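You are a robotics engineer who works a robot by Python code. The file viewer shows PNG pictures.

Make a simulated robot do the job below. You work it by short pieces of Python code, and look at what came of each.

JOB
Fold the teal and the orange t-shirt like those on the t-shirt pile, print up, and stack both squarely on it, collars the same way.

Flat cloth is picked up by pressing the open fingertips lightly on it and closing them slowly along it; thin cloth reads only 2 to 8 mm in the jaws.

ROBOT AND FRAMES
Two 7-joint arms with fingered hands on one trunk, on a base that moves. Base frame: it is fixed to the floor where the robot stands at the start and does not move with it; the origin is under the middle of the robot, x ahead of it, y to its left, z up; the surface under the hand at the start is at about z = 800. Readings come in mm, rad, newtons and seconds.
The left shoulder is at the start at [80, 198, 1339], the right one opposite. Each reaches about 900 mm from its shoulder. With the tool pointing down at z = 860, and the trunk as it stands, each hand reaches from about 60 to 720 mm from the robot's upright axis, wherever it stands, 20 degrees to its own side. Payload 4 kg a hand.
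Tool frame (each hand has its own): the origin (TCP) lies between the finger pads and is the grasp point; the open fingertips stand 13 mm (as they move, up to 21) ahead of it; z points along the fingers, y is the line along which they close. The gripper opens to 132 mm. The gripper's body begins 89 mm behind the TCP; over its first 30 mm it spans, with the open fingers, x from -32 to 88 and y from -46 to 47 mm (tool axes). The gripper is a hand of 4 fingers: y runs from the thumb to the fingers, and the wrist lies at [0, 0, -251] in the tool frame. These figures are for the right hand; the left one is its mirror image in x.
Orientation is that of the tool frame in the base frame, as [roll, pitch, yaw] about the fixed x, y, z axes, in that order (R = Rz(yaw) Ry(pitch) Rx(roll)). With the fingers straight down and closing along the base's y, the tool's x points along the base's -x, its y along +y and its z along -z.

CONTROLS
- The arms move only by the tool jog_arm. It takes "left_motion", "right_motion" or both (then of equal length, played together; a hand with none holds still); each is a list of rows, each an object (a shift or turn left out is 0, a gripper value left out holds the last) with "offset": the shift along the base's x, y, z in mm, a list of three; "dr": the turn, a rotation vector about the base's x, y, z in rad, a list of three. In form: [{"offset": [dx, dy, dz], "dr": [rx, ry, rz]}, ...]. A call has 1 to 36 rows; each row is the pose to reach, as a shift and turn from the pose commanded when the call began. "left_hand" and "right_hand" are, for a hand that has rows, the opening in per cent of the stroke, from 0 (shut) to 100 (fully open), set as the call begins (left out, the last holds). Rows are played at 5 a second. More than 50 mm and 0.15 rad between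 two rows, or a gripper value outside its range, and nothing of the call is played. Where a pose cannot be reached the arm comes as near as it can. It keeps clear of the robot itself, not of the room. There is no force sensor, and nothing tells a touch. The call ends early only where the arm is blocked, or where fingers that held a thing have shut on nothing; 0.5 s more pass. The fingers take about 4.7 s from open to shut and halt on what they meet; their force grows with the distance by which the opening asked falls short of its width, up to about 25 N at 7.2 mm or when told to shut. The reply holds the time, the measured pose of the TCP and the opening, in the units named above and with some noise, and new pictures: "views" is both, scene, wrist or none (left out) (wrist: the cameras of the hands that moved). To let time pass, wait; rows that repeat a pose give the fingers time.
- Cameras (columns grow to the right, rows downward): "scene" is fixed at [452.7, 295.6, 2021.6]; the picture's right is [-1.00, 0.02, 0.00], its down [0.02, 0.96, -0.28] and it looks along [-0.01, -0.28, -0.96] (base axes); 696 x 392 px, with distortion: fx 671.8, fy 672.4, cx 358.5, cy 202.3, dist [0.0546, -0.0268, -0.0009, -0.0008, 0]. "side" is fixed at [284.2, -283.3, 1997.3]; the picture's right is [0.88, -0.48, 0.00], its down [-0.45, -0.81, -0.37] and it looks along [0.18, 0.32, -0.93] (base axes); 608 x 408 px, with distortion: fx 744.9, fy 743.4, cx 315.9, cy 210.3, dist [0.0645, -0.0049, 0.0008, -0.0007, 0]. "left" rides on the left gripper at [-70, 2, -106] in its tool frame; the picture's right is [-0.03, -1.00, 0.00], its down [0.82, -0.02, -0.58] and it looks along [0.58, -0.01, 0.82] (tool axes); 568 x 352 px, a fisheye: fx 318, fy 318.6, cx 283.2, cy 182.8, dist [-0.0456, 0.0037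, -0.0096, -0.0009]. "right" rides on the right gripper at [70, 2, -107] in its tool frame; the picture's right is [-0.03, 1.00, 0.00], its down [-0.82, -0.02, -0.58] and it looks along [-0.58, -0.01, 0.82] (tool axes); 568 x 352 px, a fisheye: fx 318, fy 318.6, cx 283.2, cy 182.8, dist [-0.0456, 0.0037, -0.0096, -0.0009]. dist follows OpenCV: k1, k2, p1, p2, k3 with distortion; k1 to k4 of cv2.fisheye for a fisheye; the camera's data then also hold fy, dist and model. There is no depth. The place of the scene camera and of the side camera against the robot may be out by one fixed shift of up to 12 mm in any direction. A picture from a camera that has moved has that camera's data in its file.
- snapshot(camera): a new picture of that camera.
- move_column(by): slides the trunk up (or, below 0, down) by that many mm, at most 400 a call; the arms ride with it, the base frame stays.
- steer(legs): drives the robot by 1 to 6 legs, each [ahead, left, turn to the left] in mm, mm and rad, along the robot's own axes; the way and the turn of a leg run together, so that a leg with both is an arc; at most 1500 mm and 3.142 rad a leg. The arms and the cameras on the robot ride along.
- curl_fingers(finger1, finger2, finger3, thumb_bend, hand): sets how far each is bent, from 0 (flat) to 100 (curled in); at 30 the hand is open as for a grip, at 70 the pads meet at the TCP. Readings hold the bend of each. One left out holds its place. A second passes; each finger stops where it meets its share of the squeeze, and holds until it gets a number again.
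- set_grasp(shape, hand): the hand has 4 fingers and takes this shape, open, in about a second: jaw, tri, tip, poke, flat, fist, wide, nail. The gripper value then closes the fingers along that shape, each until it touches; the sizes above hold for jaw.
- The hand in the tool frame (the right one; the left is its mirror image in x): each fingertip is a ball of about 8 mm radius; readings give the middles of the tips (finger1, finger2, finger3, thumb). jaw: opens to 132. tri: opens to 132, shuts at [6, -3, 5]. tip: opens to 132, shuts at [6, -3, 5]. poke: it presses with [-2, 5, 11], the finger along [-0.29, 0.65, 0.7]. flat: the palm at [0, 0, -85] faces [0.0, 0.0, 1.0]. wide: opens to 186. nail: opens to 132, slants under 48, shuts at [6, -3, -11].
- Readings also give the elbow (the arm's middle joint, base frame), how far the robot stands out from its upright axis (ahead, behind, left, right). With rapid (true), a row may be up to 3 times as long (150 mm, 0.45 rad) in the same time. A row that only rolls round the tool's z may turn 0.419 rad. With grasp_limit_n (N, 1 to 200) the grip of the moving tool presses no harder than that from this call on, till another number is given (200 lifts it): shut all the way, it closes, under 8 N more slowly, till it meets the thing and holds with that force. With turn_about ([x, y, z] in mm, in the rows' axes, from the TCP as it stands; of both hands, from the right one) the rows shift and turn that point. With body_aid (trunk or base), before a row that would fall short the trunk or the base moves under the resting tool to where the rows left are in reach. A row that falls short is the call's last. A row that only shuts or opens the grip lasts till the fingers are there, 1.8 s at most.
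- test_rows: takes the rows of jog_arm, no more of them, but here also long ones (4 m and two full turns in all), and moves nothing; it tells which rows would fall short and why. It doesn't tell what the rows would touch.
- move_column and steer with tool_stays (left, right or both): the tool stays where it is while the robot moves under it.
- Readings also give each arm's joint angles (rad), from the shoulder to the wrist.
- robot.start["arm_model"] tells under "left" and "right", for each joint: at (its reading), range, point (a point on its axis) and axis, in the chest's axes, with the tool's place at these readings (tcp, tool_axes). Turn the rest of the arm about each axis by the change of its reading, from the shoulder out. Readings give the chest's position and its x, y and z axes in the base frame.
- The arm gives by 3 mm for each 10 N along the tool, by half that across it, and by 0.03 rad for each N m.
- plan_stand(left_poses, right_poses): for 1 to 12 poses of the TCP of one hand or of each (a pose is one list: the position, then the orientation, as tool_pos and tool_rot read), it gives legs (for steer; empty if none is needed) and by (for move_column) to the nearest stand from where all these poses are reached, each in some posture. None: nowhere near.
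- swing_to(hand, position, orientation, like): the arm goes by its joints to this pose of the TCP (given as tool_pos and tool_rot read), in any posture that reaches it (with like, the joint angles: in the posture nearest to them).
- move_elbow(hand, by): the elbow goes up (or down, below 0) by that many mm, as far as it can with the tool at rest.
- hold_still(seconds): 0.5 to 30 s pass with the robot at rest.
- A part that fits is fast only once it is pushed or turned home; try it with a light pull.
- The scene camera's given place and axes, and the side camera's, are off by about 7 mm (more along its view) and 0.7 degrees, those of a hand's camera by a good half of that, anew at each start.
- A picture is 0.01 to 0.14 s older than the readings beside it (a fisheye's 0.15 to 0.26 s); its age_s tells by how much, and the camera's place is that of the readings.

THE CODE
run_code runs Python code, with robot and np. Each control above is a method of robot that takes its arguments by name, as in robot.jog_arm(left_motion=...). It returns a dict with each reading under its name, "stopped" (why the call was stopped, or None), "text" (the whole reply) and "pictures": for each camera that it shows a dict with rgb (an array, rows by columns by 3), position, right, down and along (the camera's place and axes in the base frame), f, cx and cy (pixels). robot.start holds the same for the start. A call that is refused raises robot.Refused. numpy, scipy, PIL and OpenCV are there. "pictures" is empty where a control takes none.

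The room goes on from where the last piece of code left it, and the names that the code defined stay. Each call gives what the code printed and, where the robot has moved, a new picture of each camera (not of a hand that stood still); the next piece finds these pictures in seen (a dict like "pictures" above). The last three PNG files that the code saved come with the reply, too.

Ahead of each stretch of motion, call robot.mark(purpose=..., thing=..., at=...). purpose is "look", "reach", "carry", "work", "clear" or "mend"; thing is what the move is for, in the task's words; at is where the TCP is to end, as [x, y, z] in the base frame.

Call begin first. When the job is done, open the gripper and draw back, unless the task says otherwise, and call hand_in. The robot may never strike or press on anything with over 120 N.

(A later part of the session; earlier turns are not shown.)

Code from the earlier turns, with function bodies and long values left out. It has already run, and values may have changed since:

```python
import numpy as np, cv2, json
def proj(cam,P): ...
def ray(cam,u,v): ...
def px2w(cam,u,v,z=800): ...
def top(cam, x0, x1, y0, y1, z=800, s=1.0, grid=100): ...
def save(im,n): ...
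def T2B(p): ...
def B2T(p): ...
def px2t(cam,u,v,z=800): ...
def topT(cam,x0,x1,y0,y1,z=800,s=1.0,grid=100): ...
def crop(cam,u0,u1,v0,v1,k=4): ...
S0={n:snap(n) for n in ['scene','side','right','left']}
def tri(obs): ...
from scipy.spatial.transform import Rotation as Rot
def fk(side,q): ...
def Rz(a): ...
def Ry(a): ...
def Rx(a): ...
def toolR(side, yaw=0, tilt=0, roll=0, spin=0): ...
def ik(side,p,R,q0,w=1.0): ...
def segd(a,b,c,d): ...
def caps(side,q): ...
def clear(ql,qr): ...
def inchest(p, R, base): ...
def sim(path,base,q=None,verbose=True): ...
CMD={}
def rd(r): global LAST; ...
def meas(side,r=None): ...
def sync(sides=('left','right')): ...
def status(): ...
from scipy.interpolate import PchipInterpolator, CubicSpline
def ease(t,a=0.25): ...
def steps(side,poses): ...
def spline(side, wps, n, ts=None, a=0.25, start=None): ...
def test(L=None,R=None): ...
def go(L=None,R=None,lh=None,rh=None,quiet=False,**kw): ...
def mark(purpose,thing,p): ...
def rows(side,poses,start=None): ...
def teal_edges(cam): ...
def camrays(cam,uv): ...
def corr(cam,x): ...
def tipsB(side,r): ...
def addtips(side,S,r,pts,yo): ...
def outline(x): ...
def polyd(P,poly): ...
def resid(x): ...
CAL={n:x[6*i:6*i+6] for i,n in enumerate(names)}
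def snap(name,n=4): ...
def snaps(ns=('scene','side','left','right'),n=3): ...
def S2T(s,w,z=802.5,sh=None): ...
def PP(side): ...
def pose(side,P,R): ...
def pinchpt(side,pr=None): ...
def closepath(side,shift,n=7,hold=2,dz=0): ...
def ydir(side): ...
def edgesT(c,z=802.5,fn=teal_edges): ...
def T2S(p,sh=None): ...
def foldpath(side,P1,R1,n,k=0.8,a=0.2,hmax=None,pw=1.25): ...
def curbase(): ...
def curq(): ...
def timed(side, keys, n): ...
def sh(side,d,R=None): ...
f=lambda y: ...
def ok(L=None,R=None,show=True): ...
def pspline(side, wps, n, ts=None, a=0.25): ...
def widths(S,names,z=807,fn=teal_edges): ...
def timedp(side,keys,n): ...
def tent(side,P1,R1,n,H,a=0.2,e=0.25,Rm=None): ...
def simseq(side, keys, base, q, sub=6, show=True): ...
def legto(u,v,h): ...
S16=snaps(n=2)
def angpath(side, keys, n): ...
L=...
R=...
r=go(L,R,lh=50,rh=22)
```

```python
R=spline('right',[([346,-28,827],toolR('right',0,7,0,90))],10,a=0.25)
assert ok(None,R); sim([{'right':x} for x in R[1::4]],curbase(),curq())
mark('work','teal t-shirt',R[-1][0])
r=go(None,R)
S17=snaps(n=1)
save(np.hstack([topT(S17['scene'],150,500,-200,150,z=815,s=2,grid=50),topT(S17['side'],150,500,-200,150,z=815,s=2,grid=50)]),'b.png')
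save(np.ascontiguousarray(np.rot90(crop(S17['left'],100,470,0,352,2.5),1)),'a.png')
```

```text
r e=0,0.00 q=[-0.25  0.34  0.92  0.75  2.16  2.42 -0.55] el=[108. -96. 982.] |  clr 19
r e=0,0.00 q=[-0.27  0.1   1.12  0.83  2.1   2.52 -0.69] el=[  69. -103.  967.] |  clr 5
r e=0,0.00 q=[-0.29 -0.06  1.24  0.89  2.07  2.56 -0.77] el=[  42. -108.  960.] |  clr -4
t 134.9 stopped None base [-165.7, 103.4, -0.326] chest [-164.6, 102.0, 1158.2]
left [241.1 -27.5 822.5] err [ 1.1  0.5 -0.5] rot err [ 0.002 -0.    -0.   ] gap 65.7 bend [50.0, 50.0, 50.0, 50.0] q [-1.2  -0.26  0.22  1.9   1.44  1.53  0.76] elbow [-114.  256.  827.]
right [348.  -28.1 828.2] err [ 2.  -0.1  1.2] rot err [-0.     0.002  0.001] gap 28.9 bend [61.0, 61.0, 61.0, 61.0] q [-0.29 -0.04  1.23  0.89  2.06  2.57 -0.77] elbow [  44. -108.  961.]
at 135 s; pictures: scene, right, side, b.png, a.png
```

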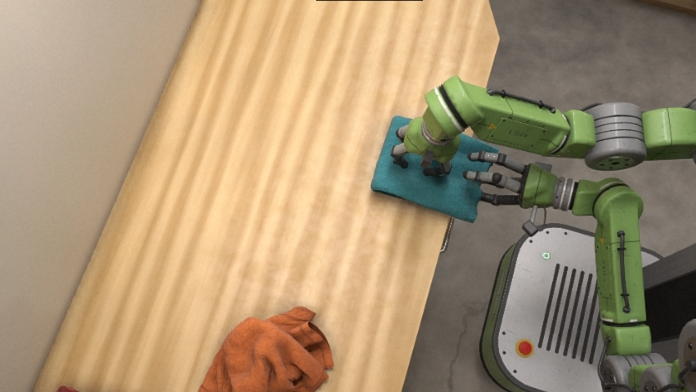

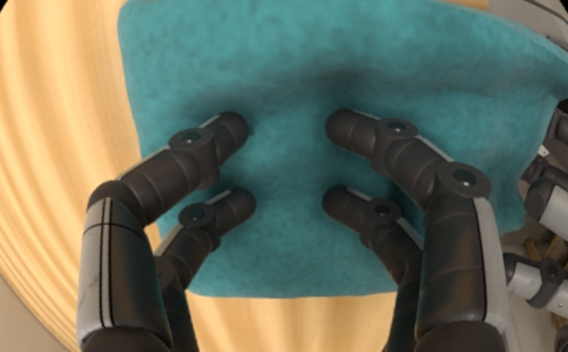

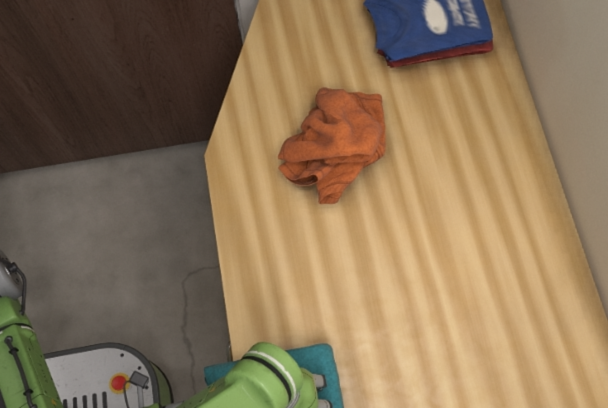

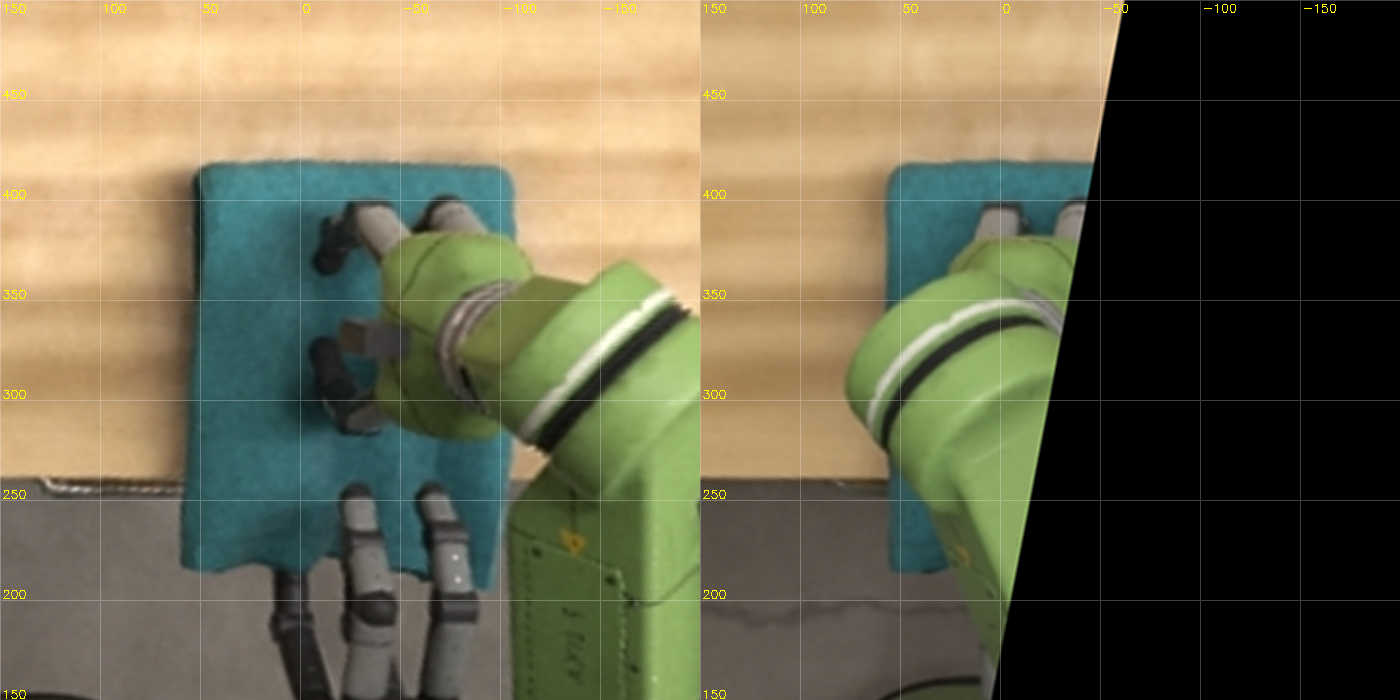

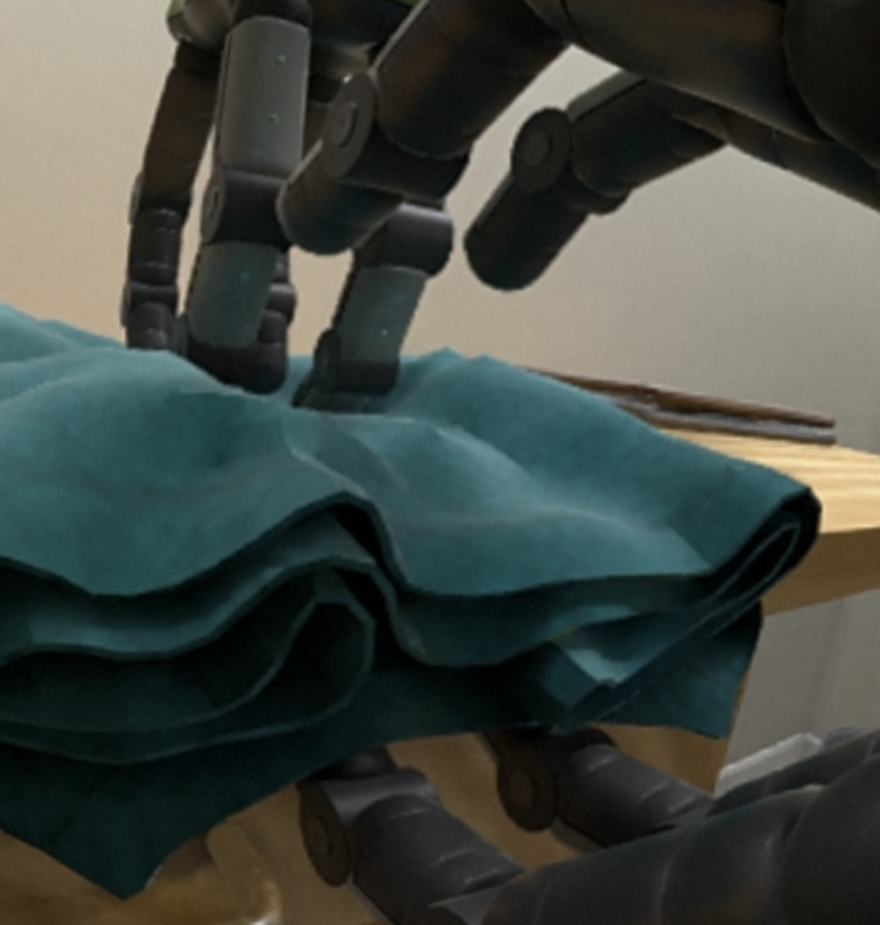

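```python
mark('reach','teal t-shirt',[245,-26,807])
L=closepath('left',[4,2,-16],n=11,hold=2)
r=go(L,None,lh=0); print(r['left_fingertips'])
S18=snaps(('left',),n=1)
save(np.ascontiguousarray(np.rot90(crop(S18['left'],100,470,0,352,2.5),1)),'a.png')
```

```text
t 138.2 stopped None base [-165.7, 103.4, -0.326] chest [-164.8, 102.1, 1158.2]
left [244.7 -25.4 807.1] err [0.7 0.6 0.1] rot err [ 0.003 -0.001 -0.   ] gap 0.0 bend [68.0, 70.0, 66.0, 70.0] q [-1.18 -0.26  0.19  1.86  1.44  1.49  0.82] elbow [-115.  259.  826.]
right [347.9 -28.1 828.5] err [ 1.9 -0.1  1.5] rot err [-0.     0.004  0.001] gap 28.3 bend [61.0, 61.0, 61.0, 61.0] q [-0.29 -0.04  1.23  0.89  2.06  2.58 -0.78] elbow [  45. -108.  962.]
[[-18.2, 11.1, 6.0], [18.0, 6.8, 6.4], [17.3, -12.9, 6.4], [-18.1, -8.2, 6.4]]
at 139 s; pictures: scene, left, side, a.png
```

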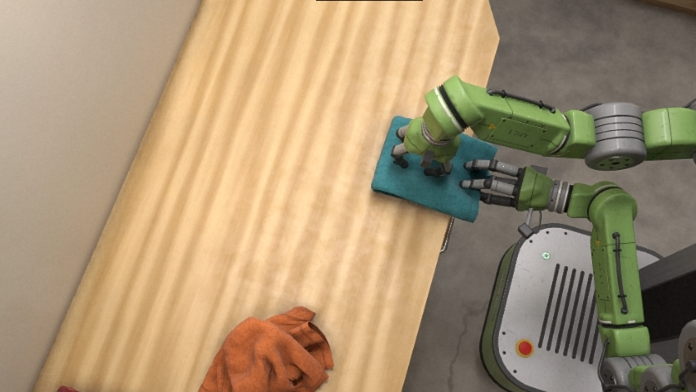

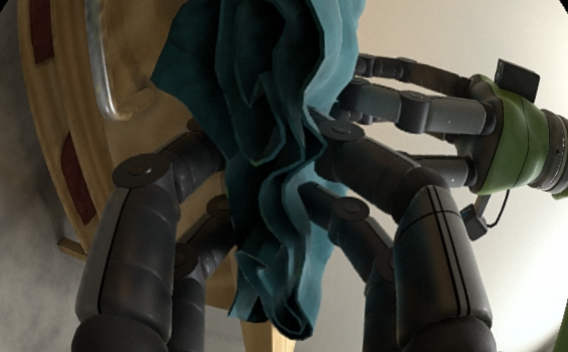

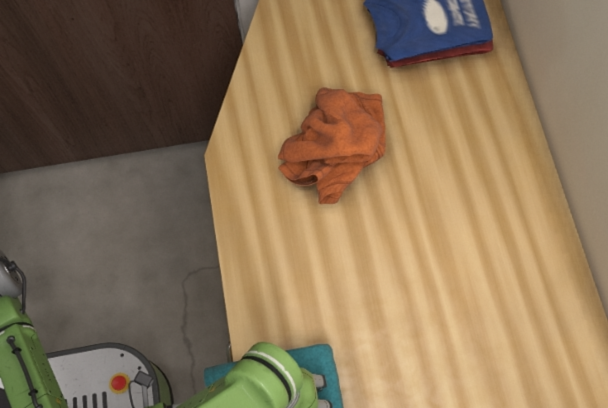

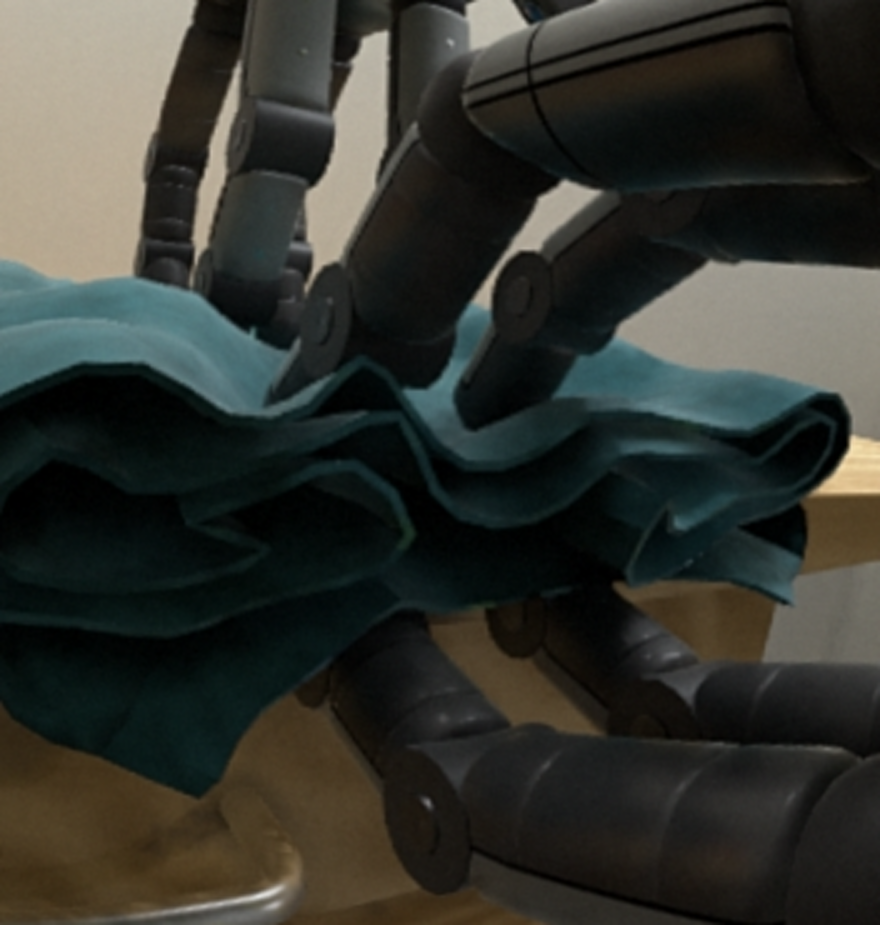

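```python
R=angpath('right',[(0,[0,0,0],0,7,0,90),(4,[352,-45,880],0,12,0,90),(12,[340,-230,920],0,22,0,90)],22)
L=angpath('left',[(0,[0,0,0],0,78,0,-90),(5,CMD['left'][0]+[0,0,1],0,78,0,-90),(12,[285,-20,885],0,58,0,-90),(22,[385,-10,975],0,30,0,-90)],22)
print(steps('left',L),steps('right',R)); assert ok(L,R)
sim([{'left':l,'right':r_} for l,r_ in list(zip(L,R))[2::3]],curbase(),curq());
mark('carry','teal t-shirt',[660,621,880])
r=go(L,R)
r=rd(robot.move_column(by=130)); sync(); status()
```

```text
(np.float64(17.984421681239915), 0.06616886659869876) (np.float64(33.440542159711576), 0.028975192660062068)
l e=0,0.00 q=[-1.19 -0.25  0.19  1.86  1.44  1.49  0.82] el=[-116.  257.  826.] | r e=0,0.00 q=[-0.27 -0.08  1.35  0.89  2.01  2.62 -0.84] el=[  41. -111.  975.] |  clr 17
l e=0,0.00 q=[-1.18 -0.25  0.2   1.87  1.46  1.5   0.79] el=[-115.  256.  826.] | r e=0,0.00 q=[-0.18 -0.18  1.45  0.97  2.02  2.61 -0.92] el=[  27. -128.  977.] |  clr 21
l e=0,0.00 q=[-1.09 -0.24  0.33  1.95  1.65  1.61  0.47] el=[-105.  233.  831.] | r e=0,0.00 q=[ 0.06 -0.3   1.5   1.1   2.12  2.57 -1.09] el=[   9. -160.  972.] |  clr 10
l e=0,0.00 q=[-0.96 -0.16  0.5   1.93  1.77  1.88  0.07] el=[-73. 190. 847.] | r e=0,0.00 q=[ 0.21 -0.31  1.5   1.13  2.21  2.54 -1.18] el=[   5. -177.  970.] |  clr 46
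l e=0,0.00 q=[-0.82 -0.02  0.68  1.77  1.79  2.18 -0.26] el=[-23. 149. 880.] | r e=0,0.00 q=[ 0.21 -0.31  1.5   1.13  2.21  2.54 -1.18] el=[   5. -177.  970.] |  clr 67
l e=0,0.00 q=[-0.68  0.16  0.86  1.46  1.76  2.47 -0.54] el=[ 37. 124. 935.] | r e=0,0.00 q=[ 0.21 -0.31  1.5   1.13  2.21  2.54 -1.18] el=[   5. -177.  970.] |  clr 77
l e=0,0.00 q=[-0.6   0.31  0.92  1.21  1.75  2.61 -0.67] el=[ 73. 116. 978.] | r e=0,0.00 q=[ 0.21 -0.31  1.5   1.13  2.21  2.54 -1.18] el=[   5. -177.  970.] |  clr 79
t 144.4 stopped None base [-165.7, 103.4, -0.326] chest [-163.8, 100.6, 1158.2]
left [386.6 -10.1 973.9] err [ 1.6 -0.1 -1.1] rot err [ 0.002 -0.002  0.003] gap 0.0 bend [68.0, 70.0, 68.0, 70.0] q [-0.6   0.33  0.9   1.24  1.71  2.66 -0.71] elbow [ 77. 114. 977.]
right [ 341.1 -230.9  919.2] err [ 1.1 -0.9 -0.8] rot err [ 0.002  0.005 -0.001] gap 29.1 bend [61.0, 61.0, 61.0, 61.0] q [ 0.21 -0.31  1.51  1.13  2.2   2.55 -1.19] elbow [   5. -179.  970.]
t 147.2 stopped None base [-165.7, 103.4, -0.326] chest [-163.4, 100.2, 1287.4]
left [ 386.4  -10.4 1103.8] err [0. 0. 0.] rot err [0. 0. 0.] gap 0.0 bend [68.0, 70.0, 68.0, 70.0] q [-0.6   0.34  0.89  1.24  1.7   2.67 -0.73] elbow [  78.  114. 1106.]
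right [ 341.3 -230.5 1049. ] err [0. 0. 0.] rot err [0. 0. 0.] gap 29.1 bend [61.0, 61.0, 61.0, 61.0] q [ 0.2  -0.32  1.53  1.11  2.21  2.54 -1.18] elbow [   3. -177. 1102.]
at 148 s; pictures: scene, right, left, side
```

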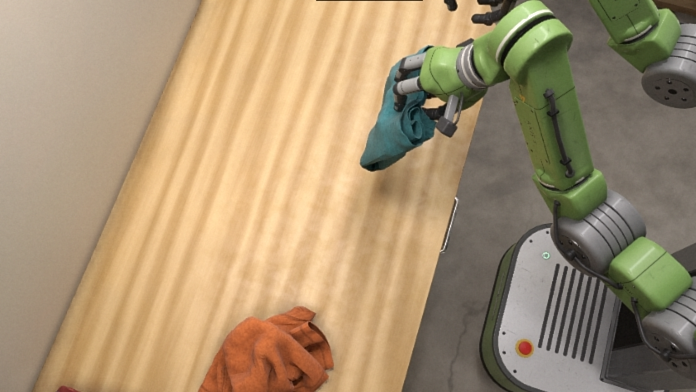

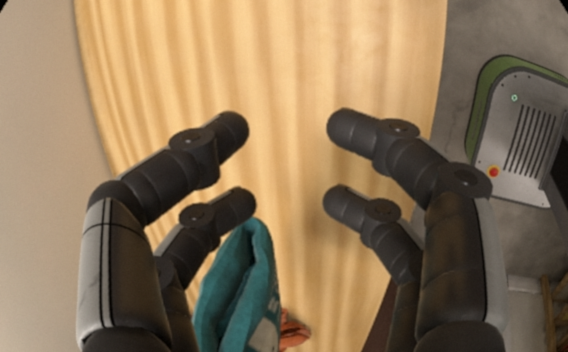

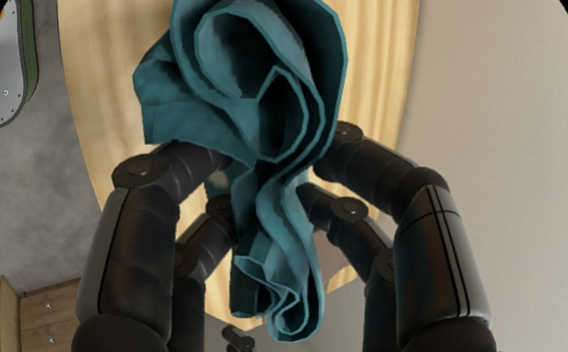

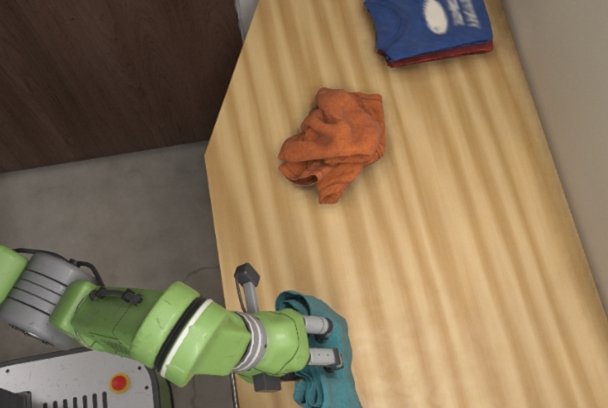

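```python
L=angpath('left',[(0,[0,0,0],0,30,0,-90),(8,[450,55,1100],0,14,0,-122),(20,[490,175,1095],0,11,0,-215),(30,[490,243,1100],0,22,0,-270)],30)
print(steps('left',L)); assert ok(L,None)
sim([{'left':l} for l in L[2::3]],curbase(),curq());
r=go(L,None)
```

```text
(np.float64(15.092681451077762), 0.15289835078328318)
l e=0,0.00 q=[-0.53  0.44  0.85  1.13  1.71  2.74 -0.69] el=[  99.  119. 1124.] |  clr 96
l e=0,0.00 q=[-0.41  0.63  0.76  0.95  1.72  2.85 -0.58] el=[ 137.  134. 1156.] |  clr 148
l e=0,0.00 q=[-0.34  0.72  0.69  0.87  1.76  2.86 -0.35] el=[ 156.  149. 1171.] |  clr 189
l e=0,0.00 q=[-0.27  0.77  0.63  0.87  1.78  2.86 -0.02] el=[ 168.  165. 1175.] |  clr 225
l e=0,0.00 q=[-0.21  0.82  0.56  0.88  1.8   2.86  0.38] el=[ 177.  181. 1177.] |  clr 260
l e=0,0.00 q=[-0.15  0.84  0.53  0.88  1.81  2.86  0.77] el=[ 183.  197. 1178.] |  clr 270
l e=0,0.00 q=[-0.11  0.83  0.55  0.88  1.82  2.86  1.1 ] el=[ 183.  211. 1176.] |  clr 272
l e=0,0.00 q=[-0.06  0.77  0.53  1.01  1.83  2.86  1.43] el=[ 178.  225. 1158.] |  clr 273
l e=0,0.00 q=[-0.02  0.75  0.44  1.22  1.85  2.85  1.73] el=[ 173.  238. 1135.] |  clr 274
l e=0,0.00 q=[0.   0.74 0.38 1.31 1.88 2.83 1.88] el=[ 170.  243. 1124.] |  clr 274
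Traceback (most recent call last):
  File "code54", line 5, in <module>
    r=go(L,None)
  File "code9", line 34, in go
    r=rd(robot.jog_arm(**kw))
         ~~~~~~~~~~~~~^^^^^^
Refused: row 14 steps farther than a row can; nothing moved
at 148 s; pictures: scene, side
```

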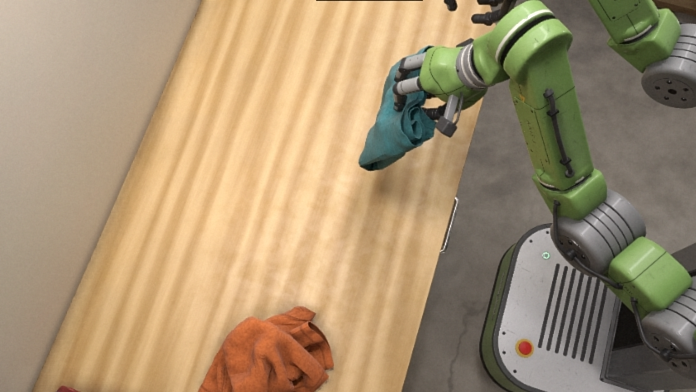

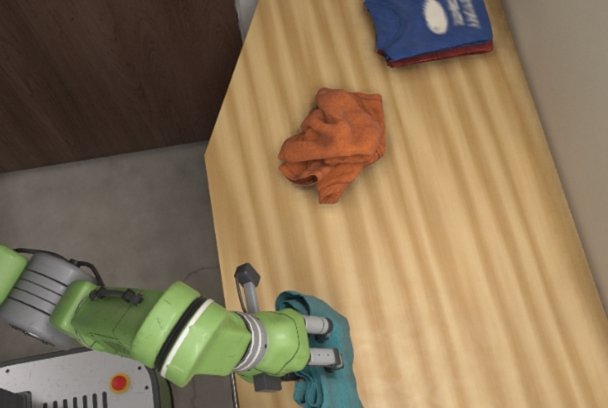

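```python
_ok=ok
def ok(L=None,R=None,show=True,rapid=False):
    k=3 if rapid else 1
    for s,x in (('left',L),('right',R)):
        if x is not None:
            rw=rows(s,x); o=np.array([[0,0,0]]+[w['offset'] for w in rw]); d=np.array([[0,0,0]]+[w['dr'] for w in rw])
            a_,b_=np.linalg.norm(np.diff(o,axis=0),axis=1).max(),steps(s,x)[1]
            if a_>49.5*k or b_>0.148*k: print('too coarse',s,a_,b_); return False
    return _ok(L,R,show)
L=angpath('left',[(0,[0,0,0],0,30,0,-90),(9,[520,70,1095],0,18,0,-122),(23,[560,185,1090],0,15,0,-215),(34,[540,243,1095],0,24,0,-270)],34)
assert ok(L,None)
sim([{'left':l} for l in L[2::4]+L[-1:]],curbase(),curq());
r=go(L,None)
```

```text
l e=0,0.00 q=[-0.52  0.48  0.76  1.17  1.79  2.64 -0.64] el=[ 105.  119. 1120.] |  clr 98
l e=0,0.00 q=[-0.35  0.85  0.45  0.96  2.03  2.5  -0.3 ] el=[ 169.  139. 1167.] |  clr 182
l e=0,0.00 q=[-0.27  1.02  0.28  0.87  2.14  2.41  0.06] el=[ 193.  160. 1190.] |  clr 237
l e=0,0.00 q=[-0.2   1.11  0.18  0.85  2.2   2.37  0.5 ] el=[ 205.  178. 1200.] |  clr 267
l e=0,0.00 q=[-0.14  1.17  0.1   0.84  2.24  2.34  0.98] el=[ 212.  196. 1207.] |  clr 271
l e=0,0.00 q=[-0.09  1.2   0.05  0.85  2.25  2.34  1.4 ] el=[ 215.  212. 1208.] |  clr 273
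l e=0,0.00 q=[-0.05  1.11  0.08  1.    2.21  2.41  1.76] el=[ 209.  227. 1183.] |  clr 274
l e=0,0.00 q=[-0.01  0.99  0.11  1.2   2.19  2.45  2.09] el=[ 196.  239. 1151.] |  clr 274
l e=0,0.00 q=[0.   0.95 0.12 1.26 2.19 2.46 2.19] el=[ 191.  243. 1141.] |  clr 274
t 155.2 stopped None base [-165.7, 103.4, -0.326] chest [-162.3, 101.1, 1287.6]
left [ 540.3  243.9 1095.1] err [0.3 0.9 0.1] rot err [ 0.007 -0.004 -0.003] gap 0.0 bend [68.0, 70.0, 68.0, 70.0] q [0.01 0.94 0.12 1.29 2.16 2.49 2.16] elbow [ 191.  242. 1138.]
right [ 341.3 -229.6 1049.6] err [-0.   0.9  0.6] rot err [-0.002 -0.    -0.   ] gap 29.1 bend [61.0, 61.0, 61.0, 61.0] q [ 0.2  -0.33  1.53  1.12  2.21  2.54 -1.18] elbow [   3. -177. 1103.]
at 156 s; pictures: scene, left, side
```

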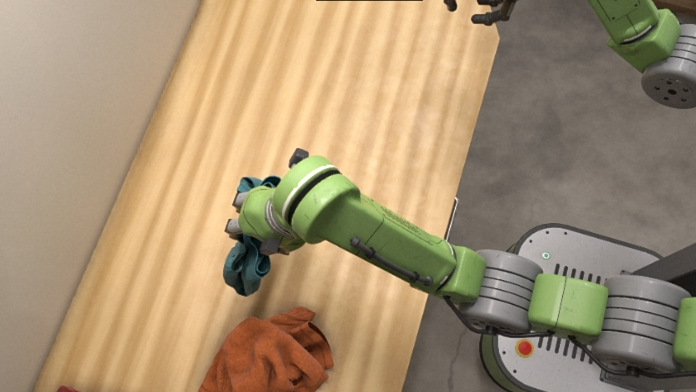

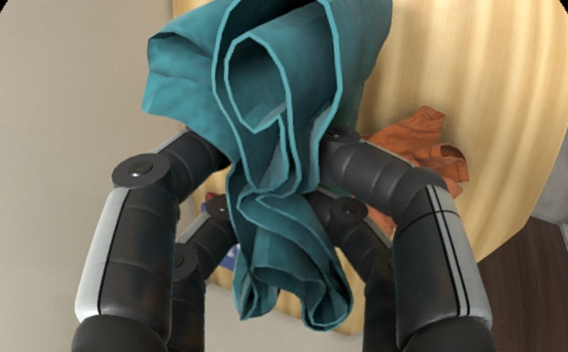

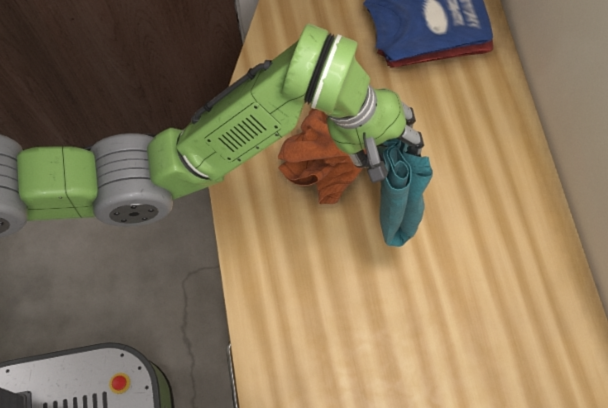

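```python
r=rd(robot.steer(legs=[legto(-10,424,0)])); sync(); status(); print(curbase())
S19=snaps(n=2)
save(crop(S19['right'],0,568,0,352,2.5),'a.png'); save(crop(S19['left'],0,568,0,352,2.5),'b.png'); save(crop(S19['side'],280,560,0,160,5),'c.png')
```

```text
t 159.4 stopped None base [123.3, 401.7, -0.324] chest [128.2, 402.1, 1287.6]
left [ 719.3  625.2 1094.5] err [0. 0. 0.] rot err [0. 0. 0.] gap 0.0 bend [68.0, 70.0, 68.0, 70.0] q [0.01 0.94 0.12 1.29 2.16 2.49 2.16] elbow [ 370.  621. 1138.]
right [ 522.2  150.7 1049.6] err [0. 0. 0.] rot err [0. 0. 0.] gap 29.1 bend [61.0, 61.0, 61.0, 61.0] q [ 0.2  -0.33  1.53  1.12  2.21  2.54 -1.18] elbow [ 183.  201. 1103.]
(np.float64(-10.899545841166104), np.float64(420.0559247296202), np.float64(-0.013832562238672495), 1287.6)
at 161 s; pictures: scene, right, left, side, a.png, b.png, c.png
```

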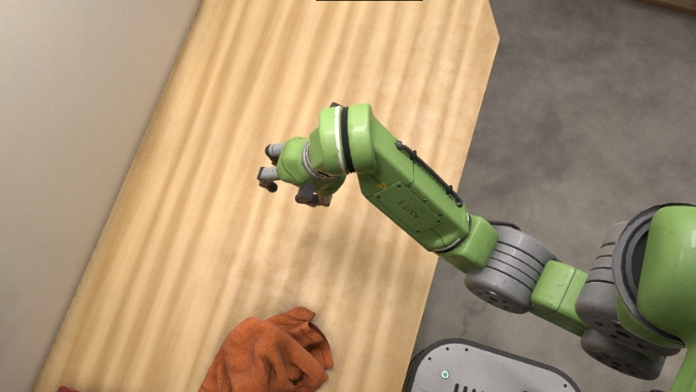

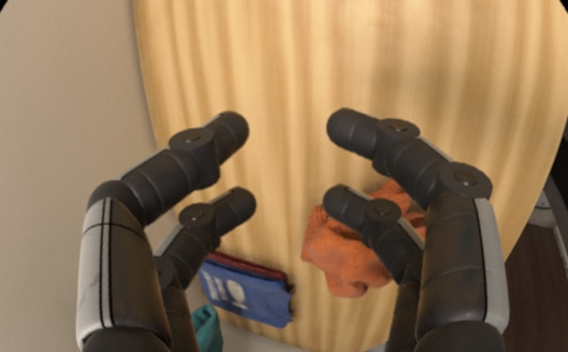

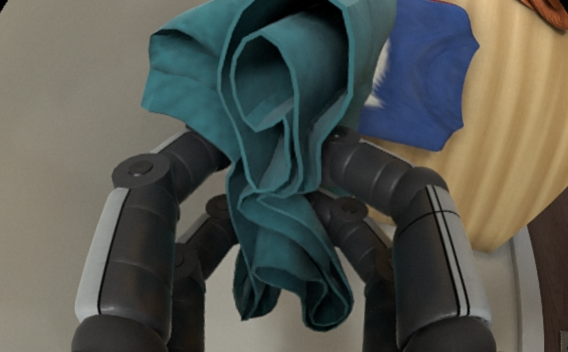

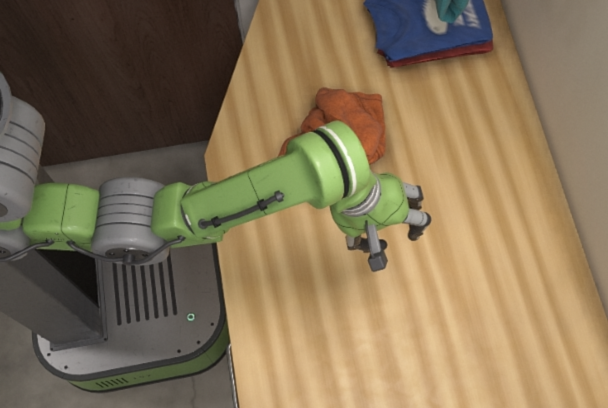

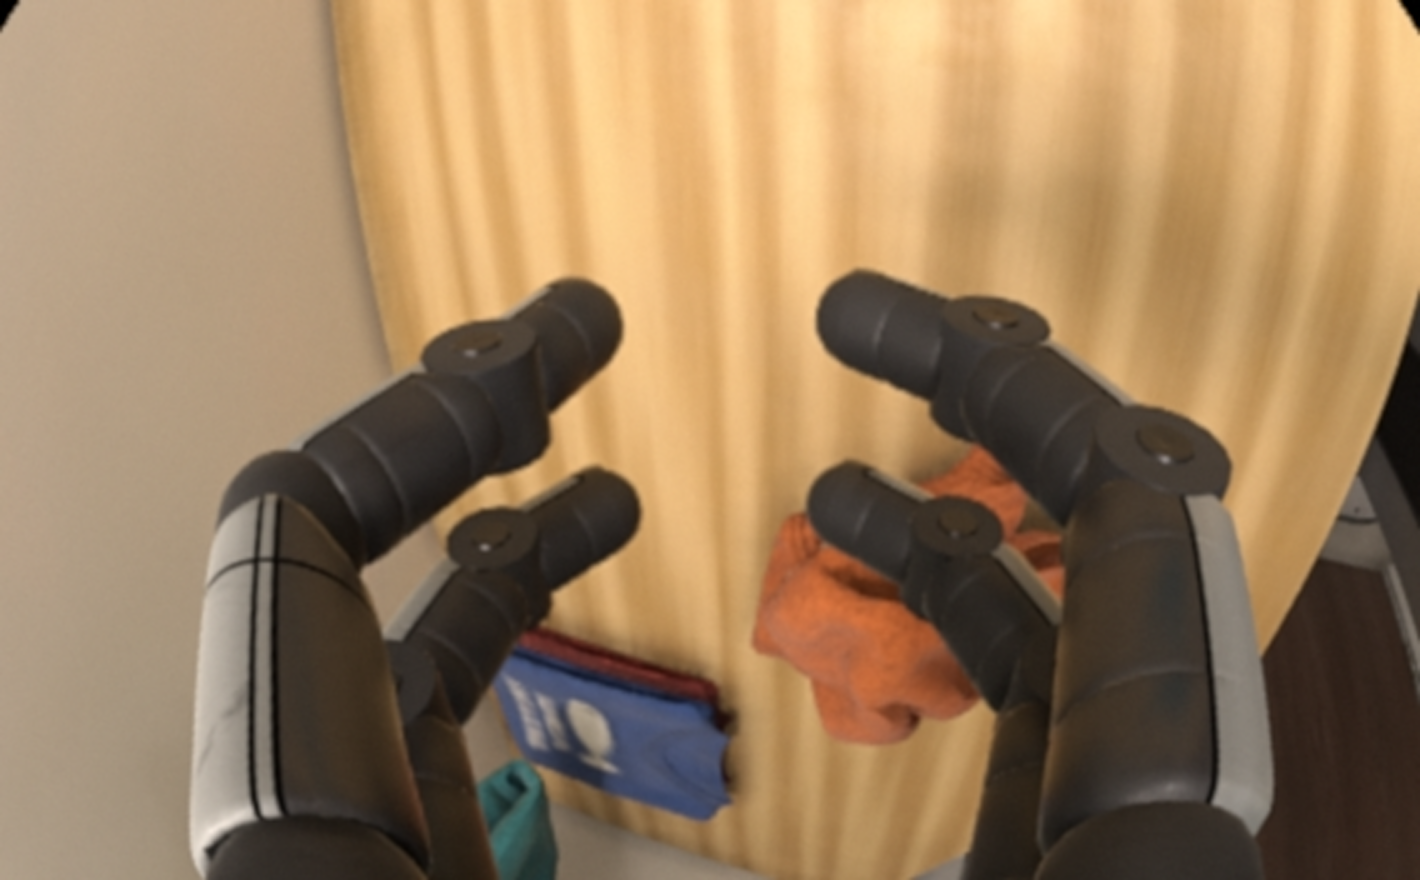

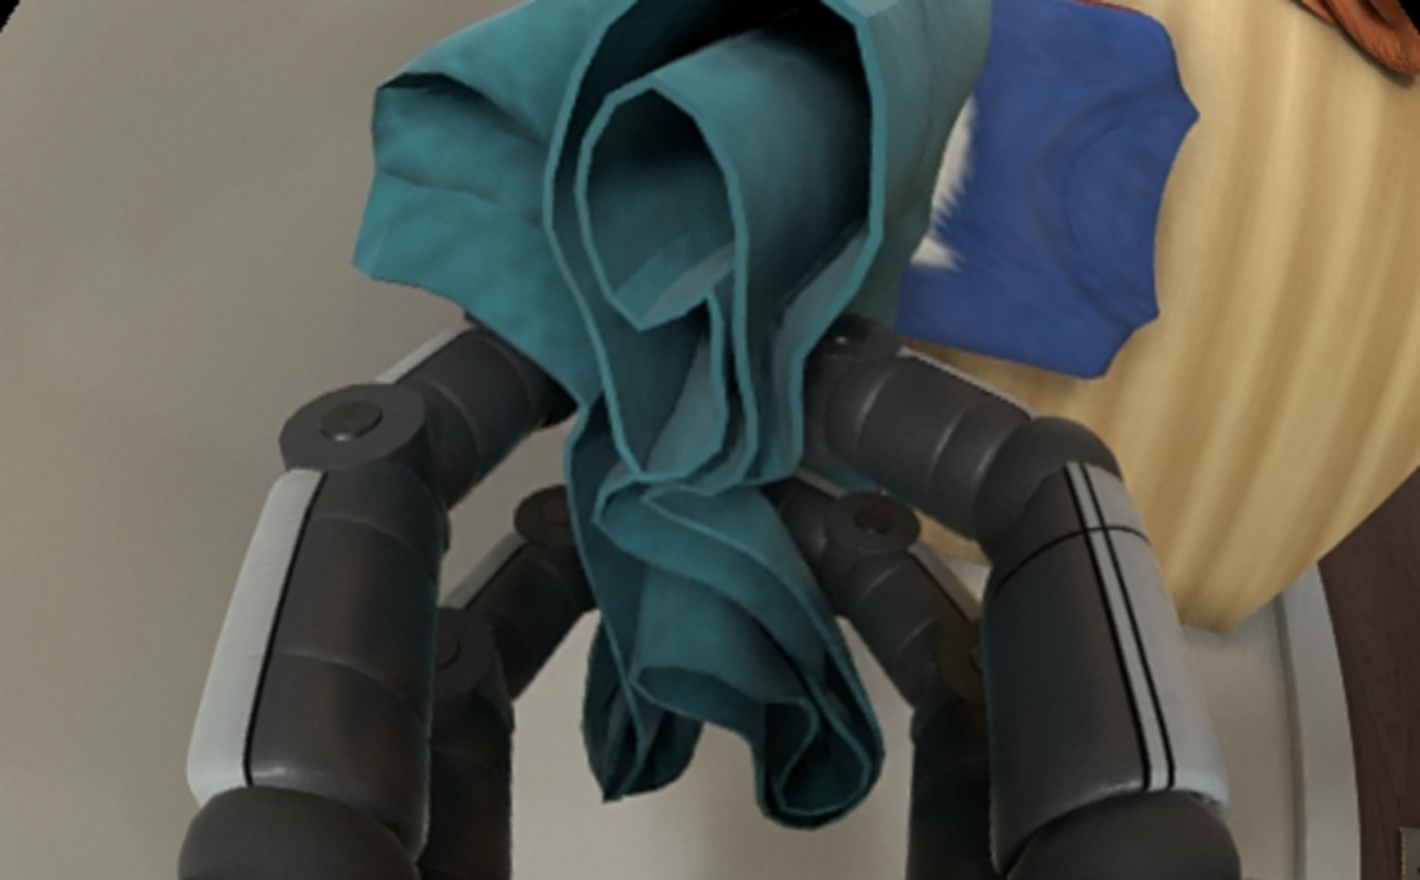

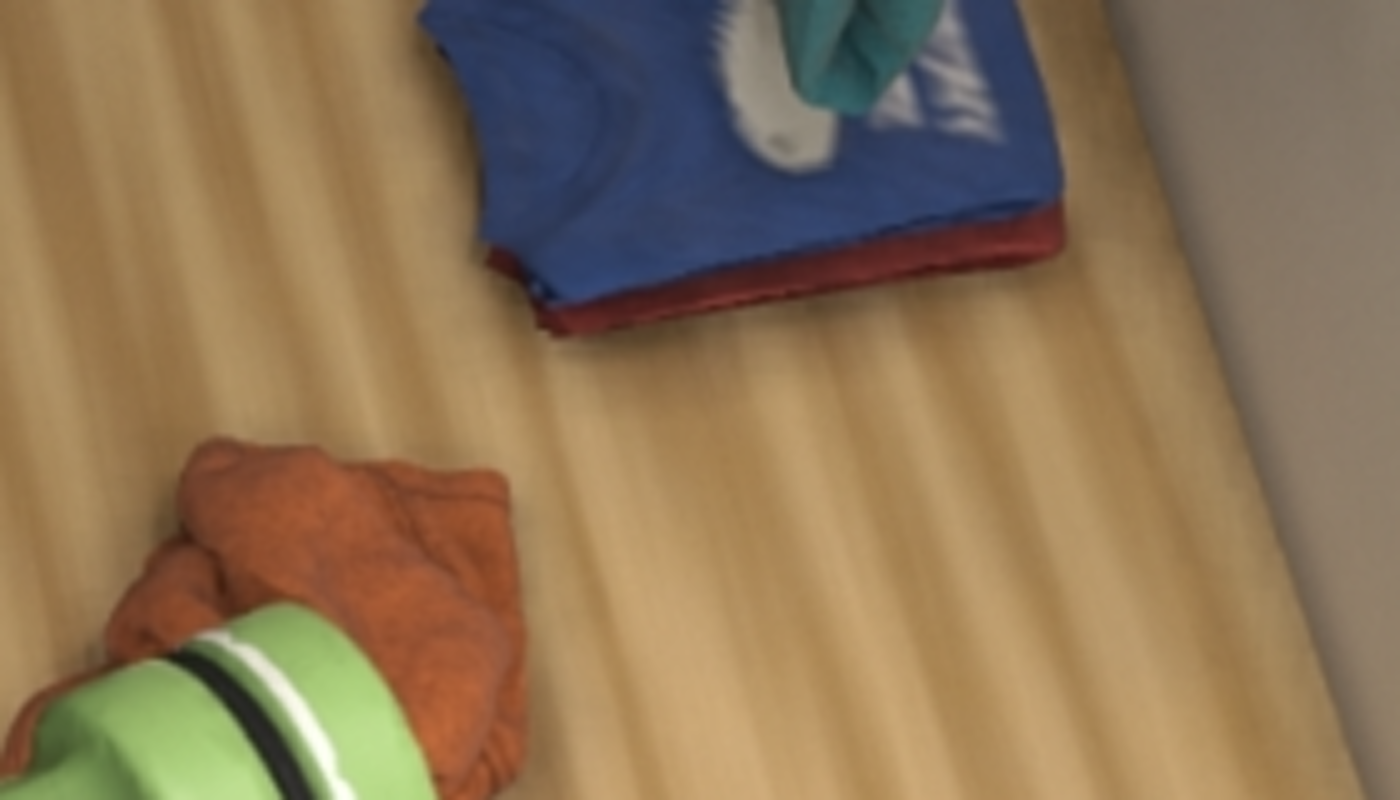

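```python
def c5(X,Y): return (280+(X+.5)/5-.5,(Y+.5)/5-.5)
def c25(X,Y): return ((X+.5)/2.5-.5,(Y+.5)/2.5-.5)
sd,lf,rt=S19['side'],S19['left'],S19['right']
for nm,ob in {'collarR':[(sd,*c5(484,238)),(lf,*c25(1198,116)),(rt,*c25(728,738))],
  'collarL':[(sd,*c5(418,15)),(lf,*c25(1158,315)),(rt,*c25(731,801))],
  'shoulderL':[(lf,*c25(1103,377)),(rt,*c25(708,820))],
  'shoulderR':[(sd,*c5(556,300)),(lf,*c25(1158,22)),(rt,*c25(712,708))],
  'tealcorner':[(sd,*c5(835,108)),(rt,*c25(520,763))]}.items():
    p,e=tri(ob); print(nm,B2T(p).round(1),e)
ims=[topT(c,560,880,480,780,z=845,s=2,grid=50) for c in (corr(S0['side'],CAL['side']),lf,rt)]
save(np.hstack(ims),'a.png')
```

```text
collarR [605.8 580.6 824.9] [array([-0.8, -0.7]), array([-1. , -1.5]), array([ 0.1, -0.2])]
collarL [603.1 681.4 823.9] [array([-0.3, -0. ]), array([-1., -1.]), array([0.3, 0.4])]
shoulderL [622.3 719.3 829.9] [array([-0.8, -0.7]), array([0.4, 0.4])]
shoulderR [624.9 546.2 825.3] [array([-1.1,  0.7]), array([3.6, 3. ]), array([-3.4, -1.4])]
tealcorner [715.9 538.  929.4] [array([1.6, 0.4]), array([1.4, 0.9])]
at 161 s; pictures: a.png
```

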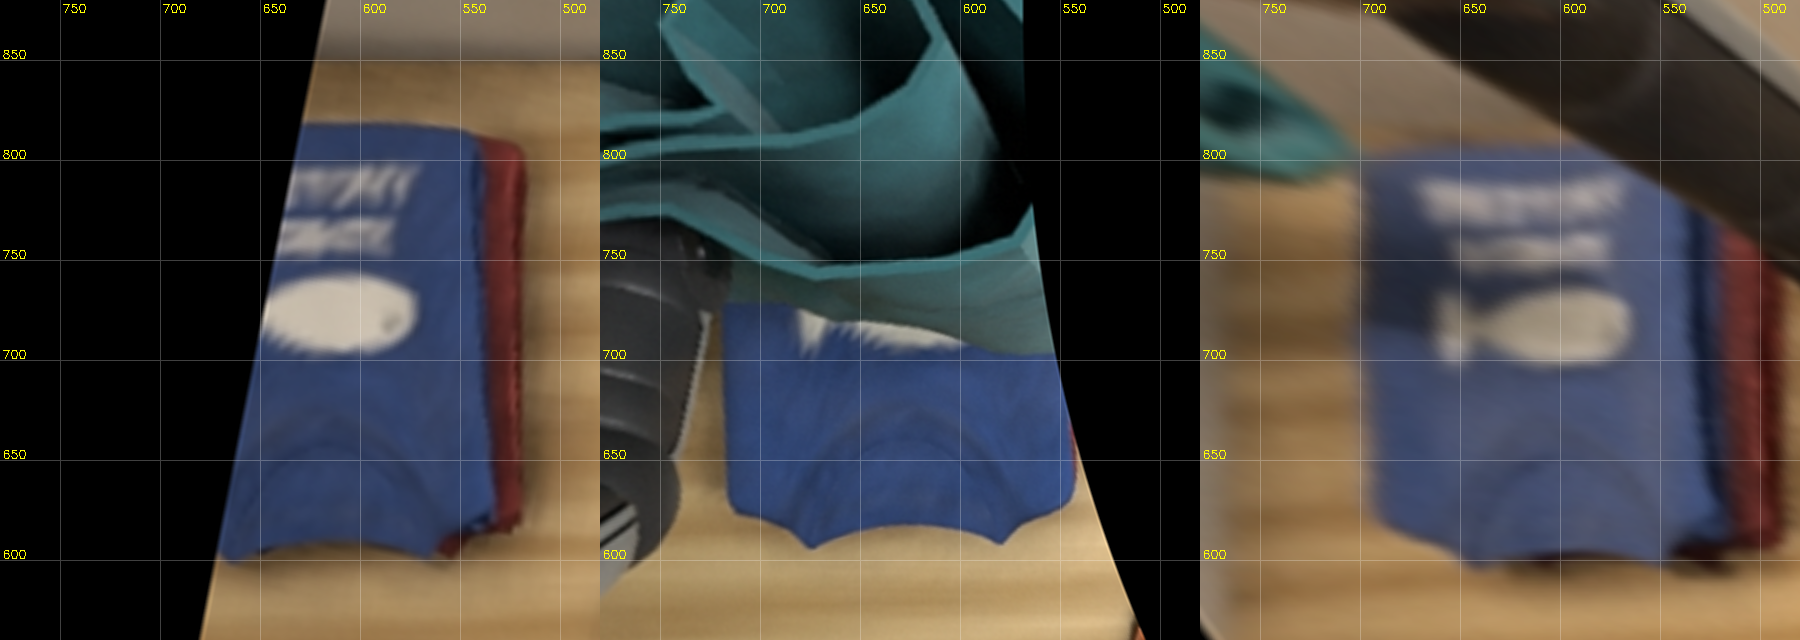

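```python
mark('carry','teal t-shirt',[651,632,862])
L=angpath('left',[(0,[0,0,0],0,24,0,-270),(10,[822,636,1090],1.5,32,0,-270)],10)
assert ok(L,None); sim([{'left':l} for l in L[-1:]],curbase(),curq())
r=go(L,None,quiet=True)
r=rd(robot.move_column(by=-75)); sync(); status()
S20=snaps(('side','right','left'),n=1)
save(crop(S20['right'],130,330,200,352,5),'a.png'); save(crop(S20['side'],340,560,0,110,5),'c.png')
```

```text
l e=0,0.00 q=[ 0.02  1.27 -0.09  0.84  2.6   1.75  2.61] el=[ 397.  626. 1206.] |  clr 274
t 166.3 stopped None base [123.3, 401.7, -0.324] chest [127.3, 401.4, 1212.6]
left [ 820.1  635.4 1016.4] err [0. 0. 0.] rot err [0. 0. 0.] gap 0.0 bend [68.0, 70.0, 68.0, 70.0] q [ 0.02  1.3  -0.21  0.96  2.58  1.8   2.58] elbow [ 398.  626. 1123.]
right [521.6 149.9 975.4] err [0. 0. 0.] rot err [0. 0. 0.] gap 29.1 bend [61.0, 61.0, 61.0, 61.0] q [ 0.2  -0.33  1.54  1.11  2.22  2.53 -1.17] elbow [ 182.  200. 1029.]
at 168 s; pictures: scene, right, left, side, a.png, c.png
```

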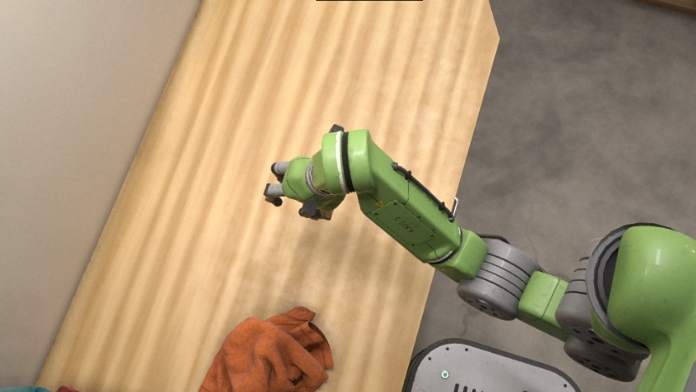

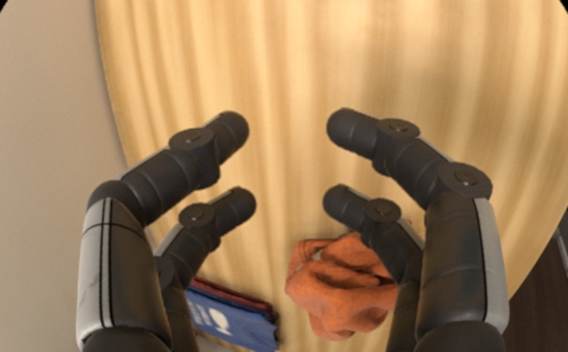

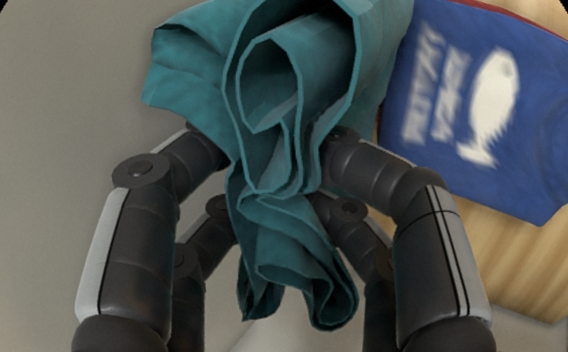

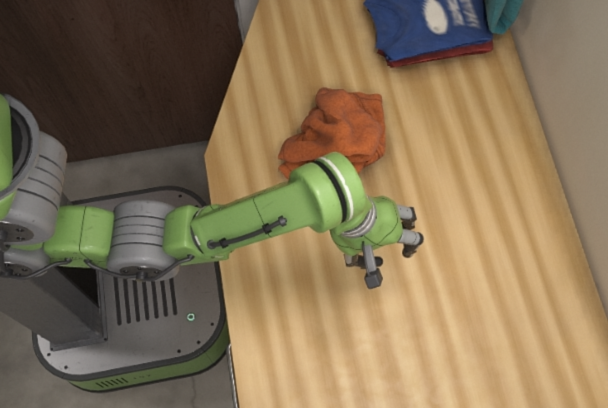

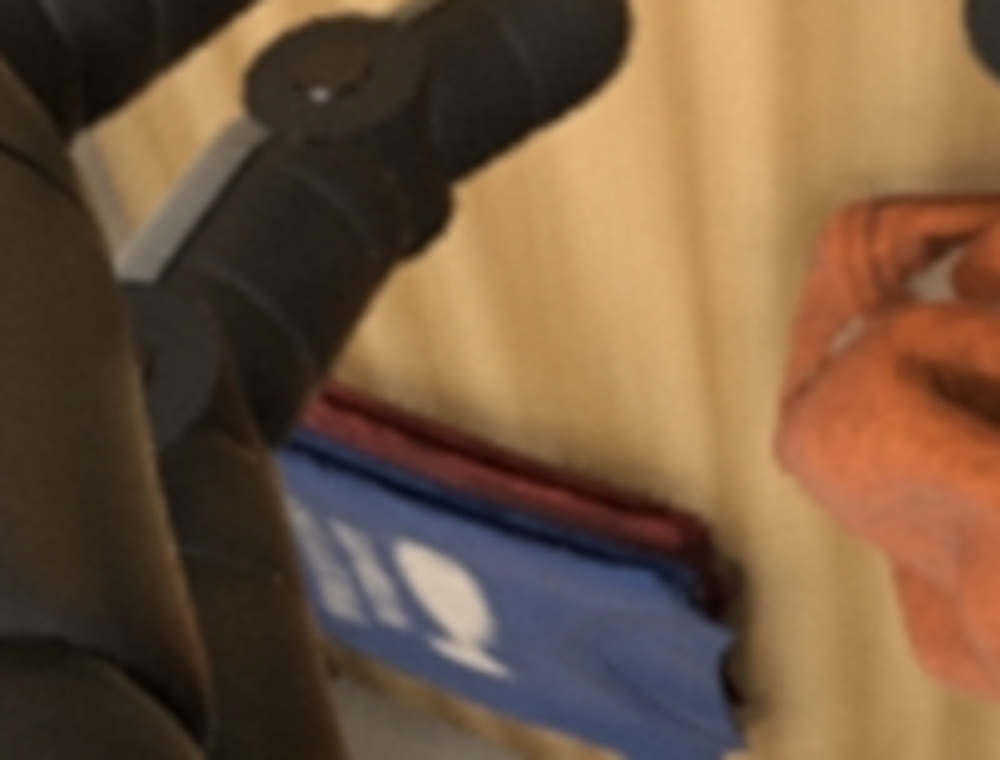

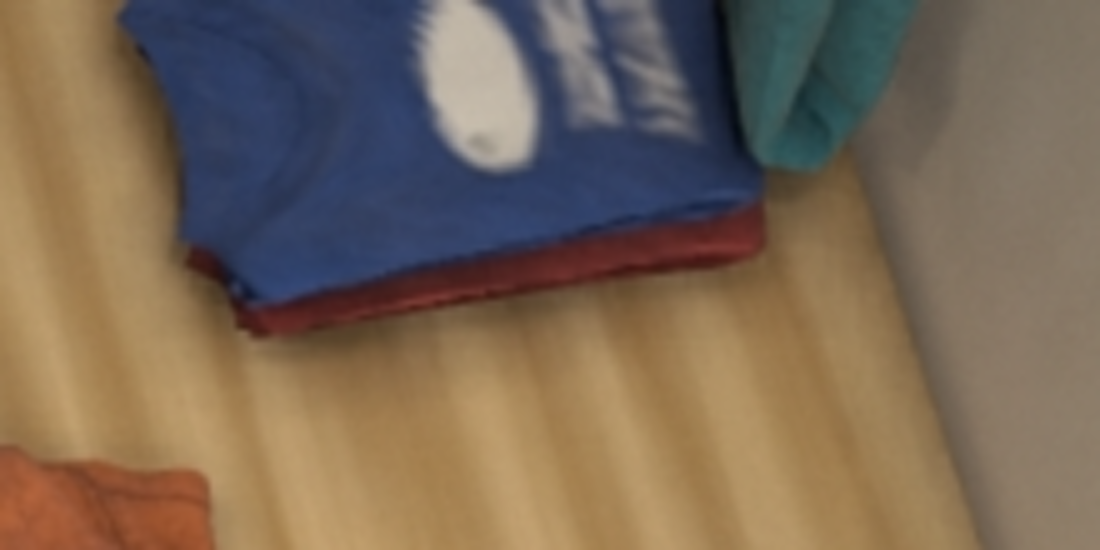

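```python
sd=S20['side']
for z in (845,850,856):
    print(z,[px2t(sd,340+X/5,Y/5,z).round() for X,Y in [(758,160),(795,168),(828,163)]])
save(np.hstack([topT(c,560,880,480,780,z=829,s=2,grid=50) for c in (corr(S0['side'],CAL['side']),S20['left'],S19['left'])]),'a.png')
```

```text
845 [array([816., 557., 845.]), array([828., 551., 845.]), array([841., 551., 845.])]
850 [array([814., 554., 850.]), array([826., 548., 850.]), array([839., 548., 850.])]
856 [array([812., 550., 856.]), array([824., 544., 856.]), array([836., 544., 856.])]
at 168 s; pictures: a.png
```

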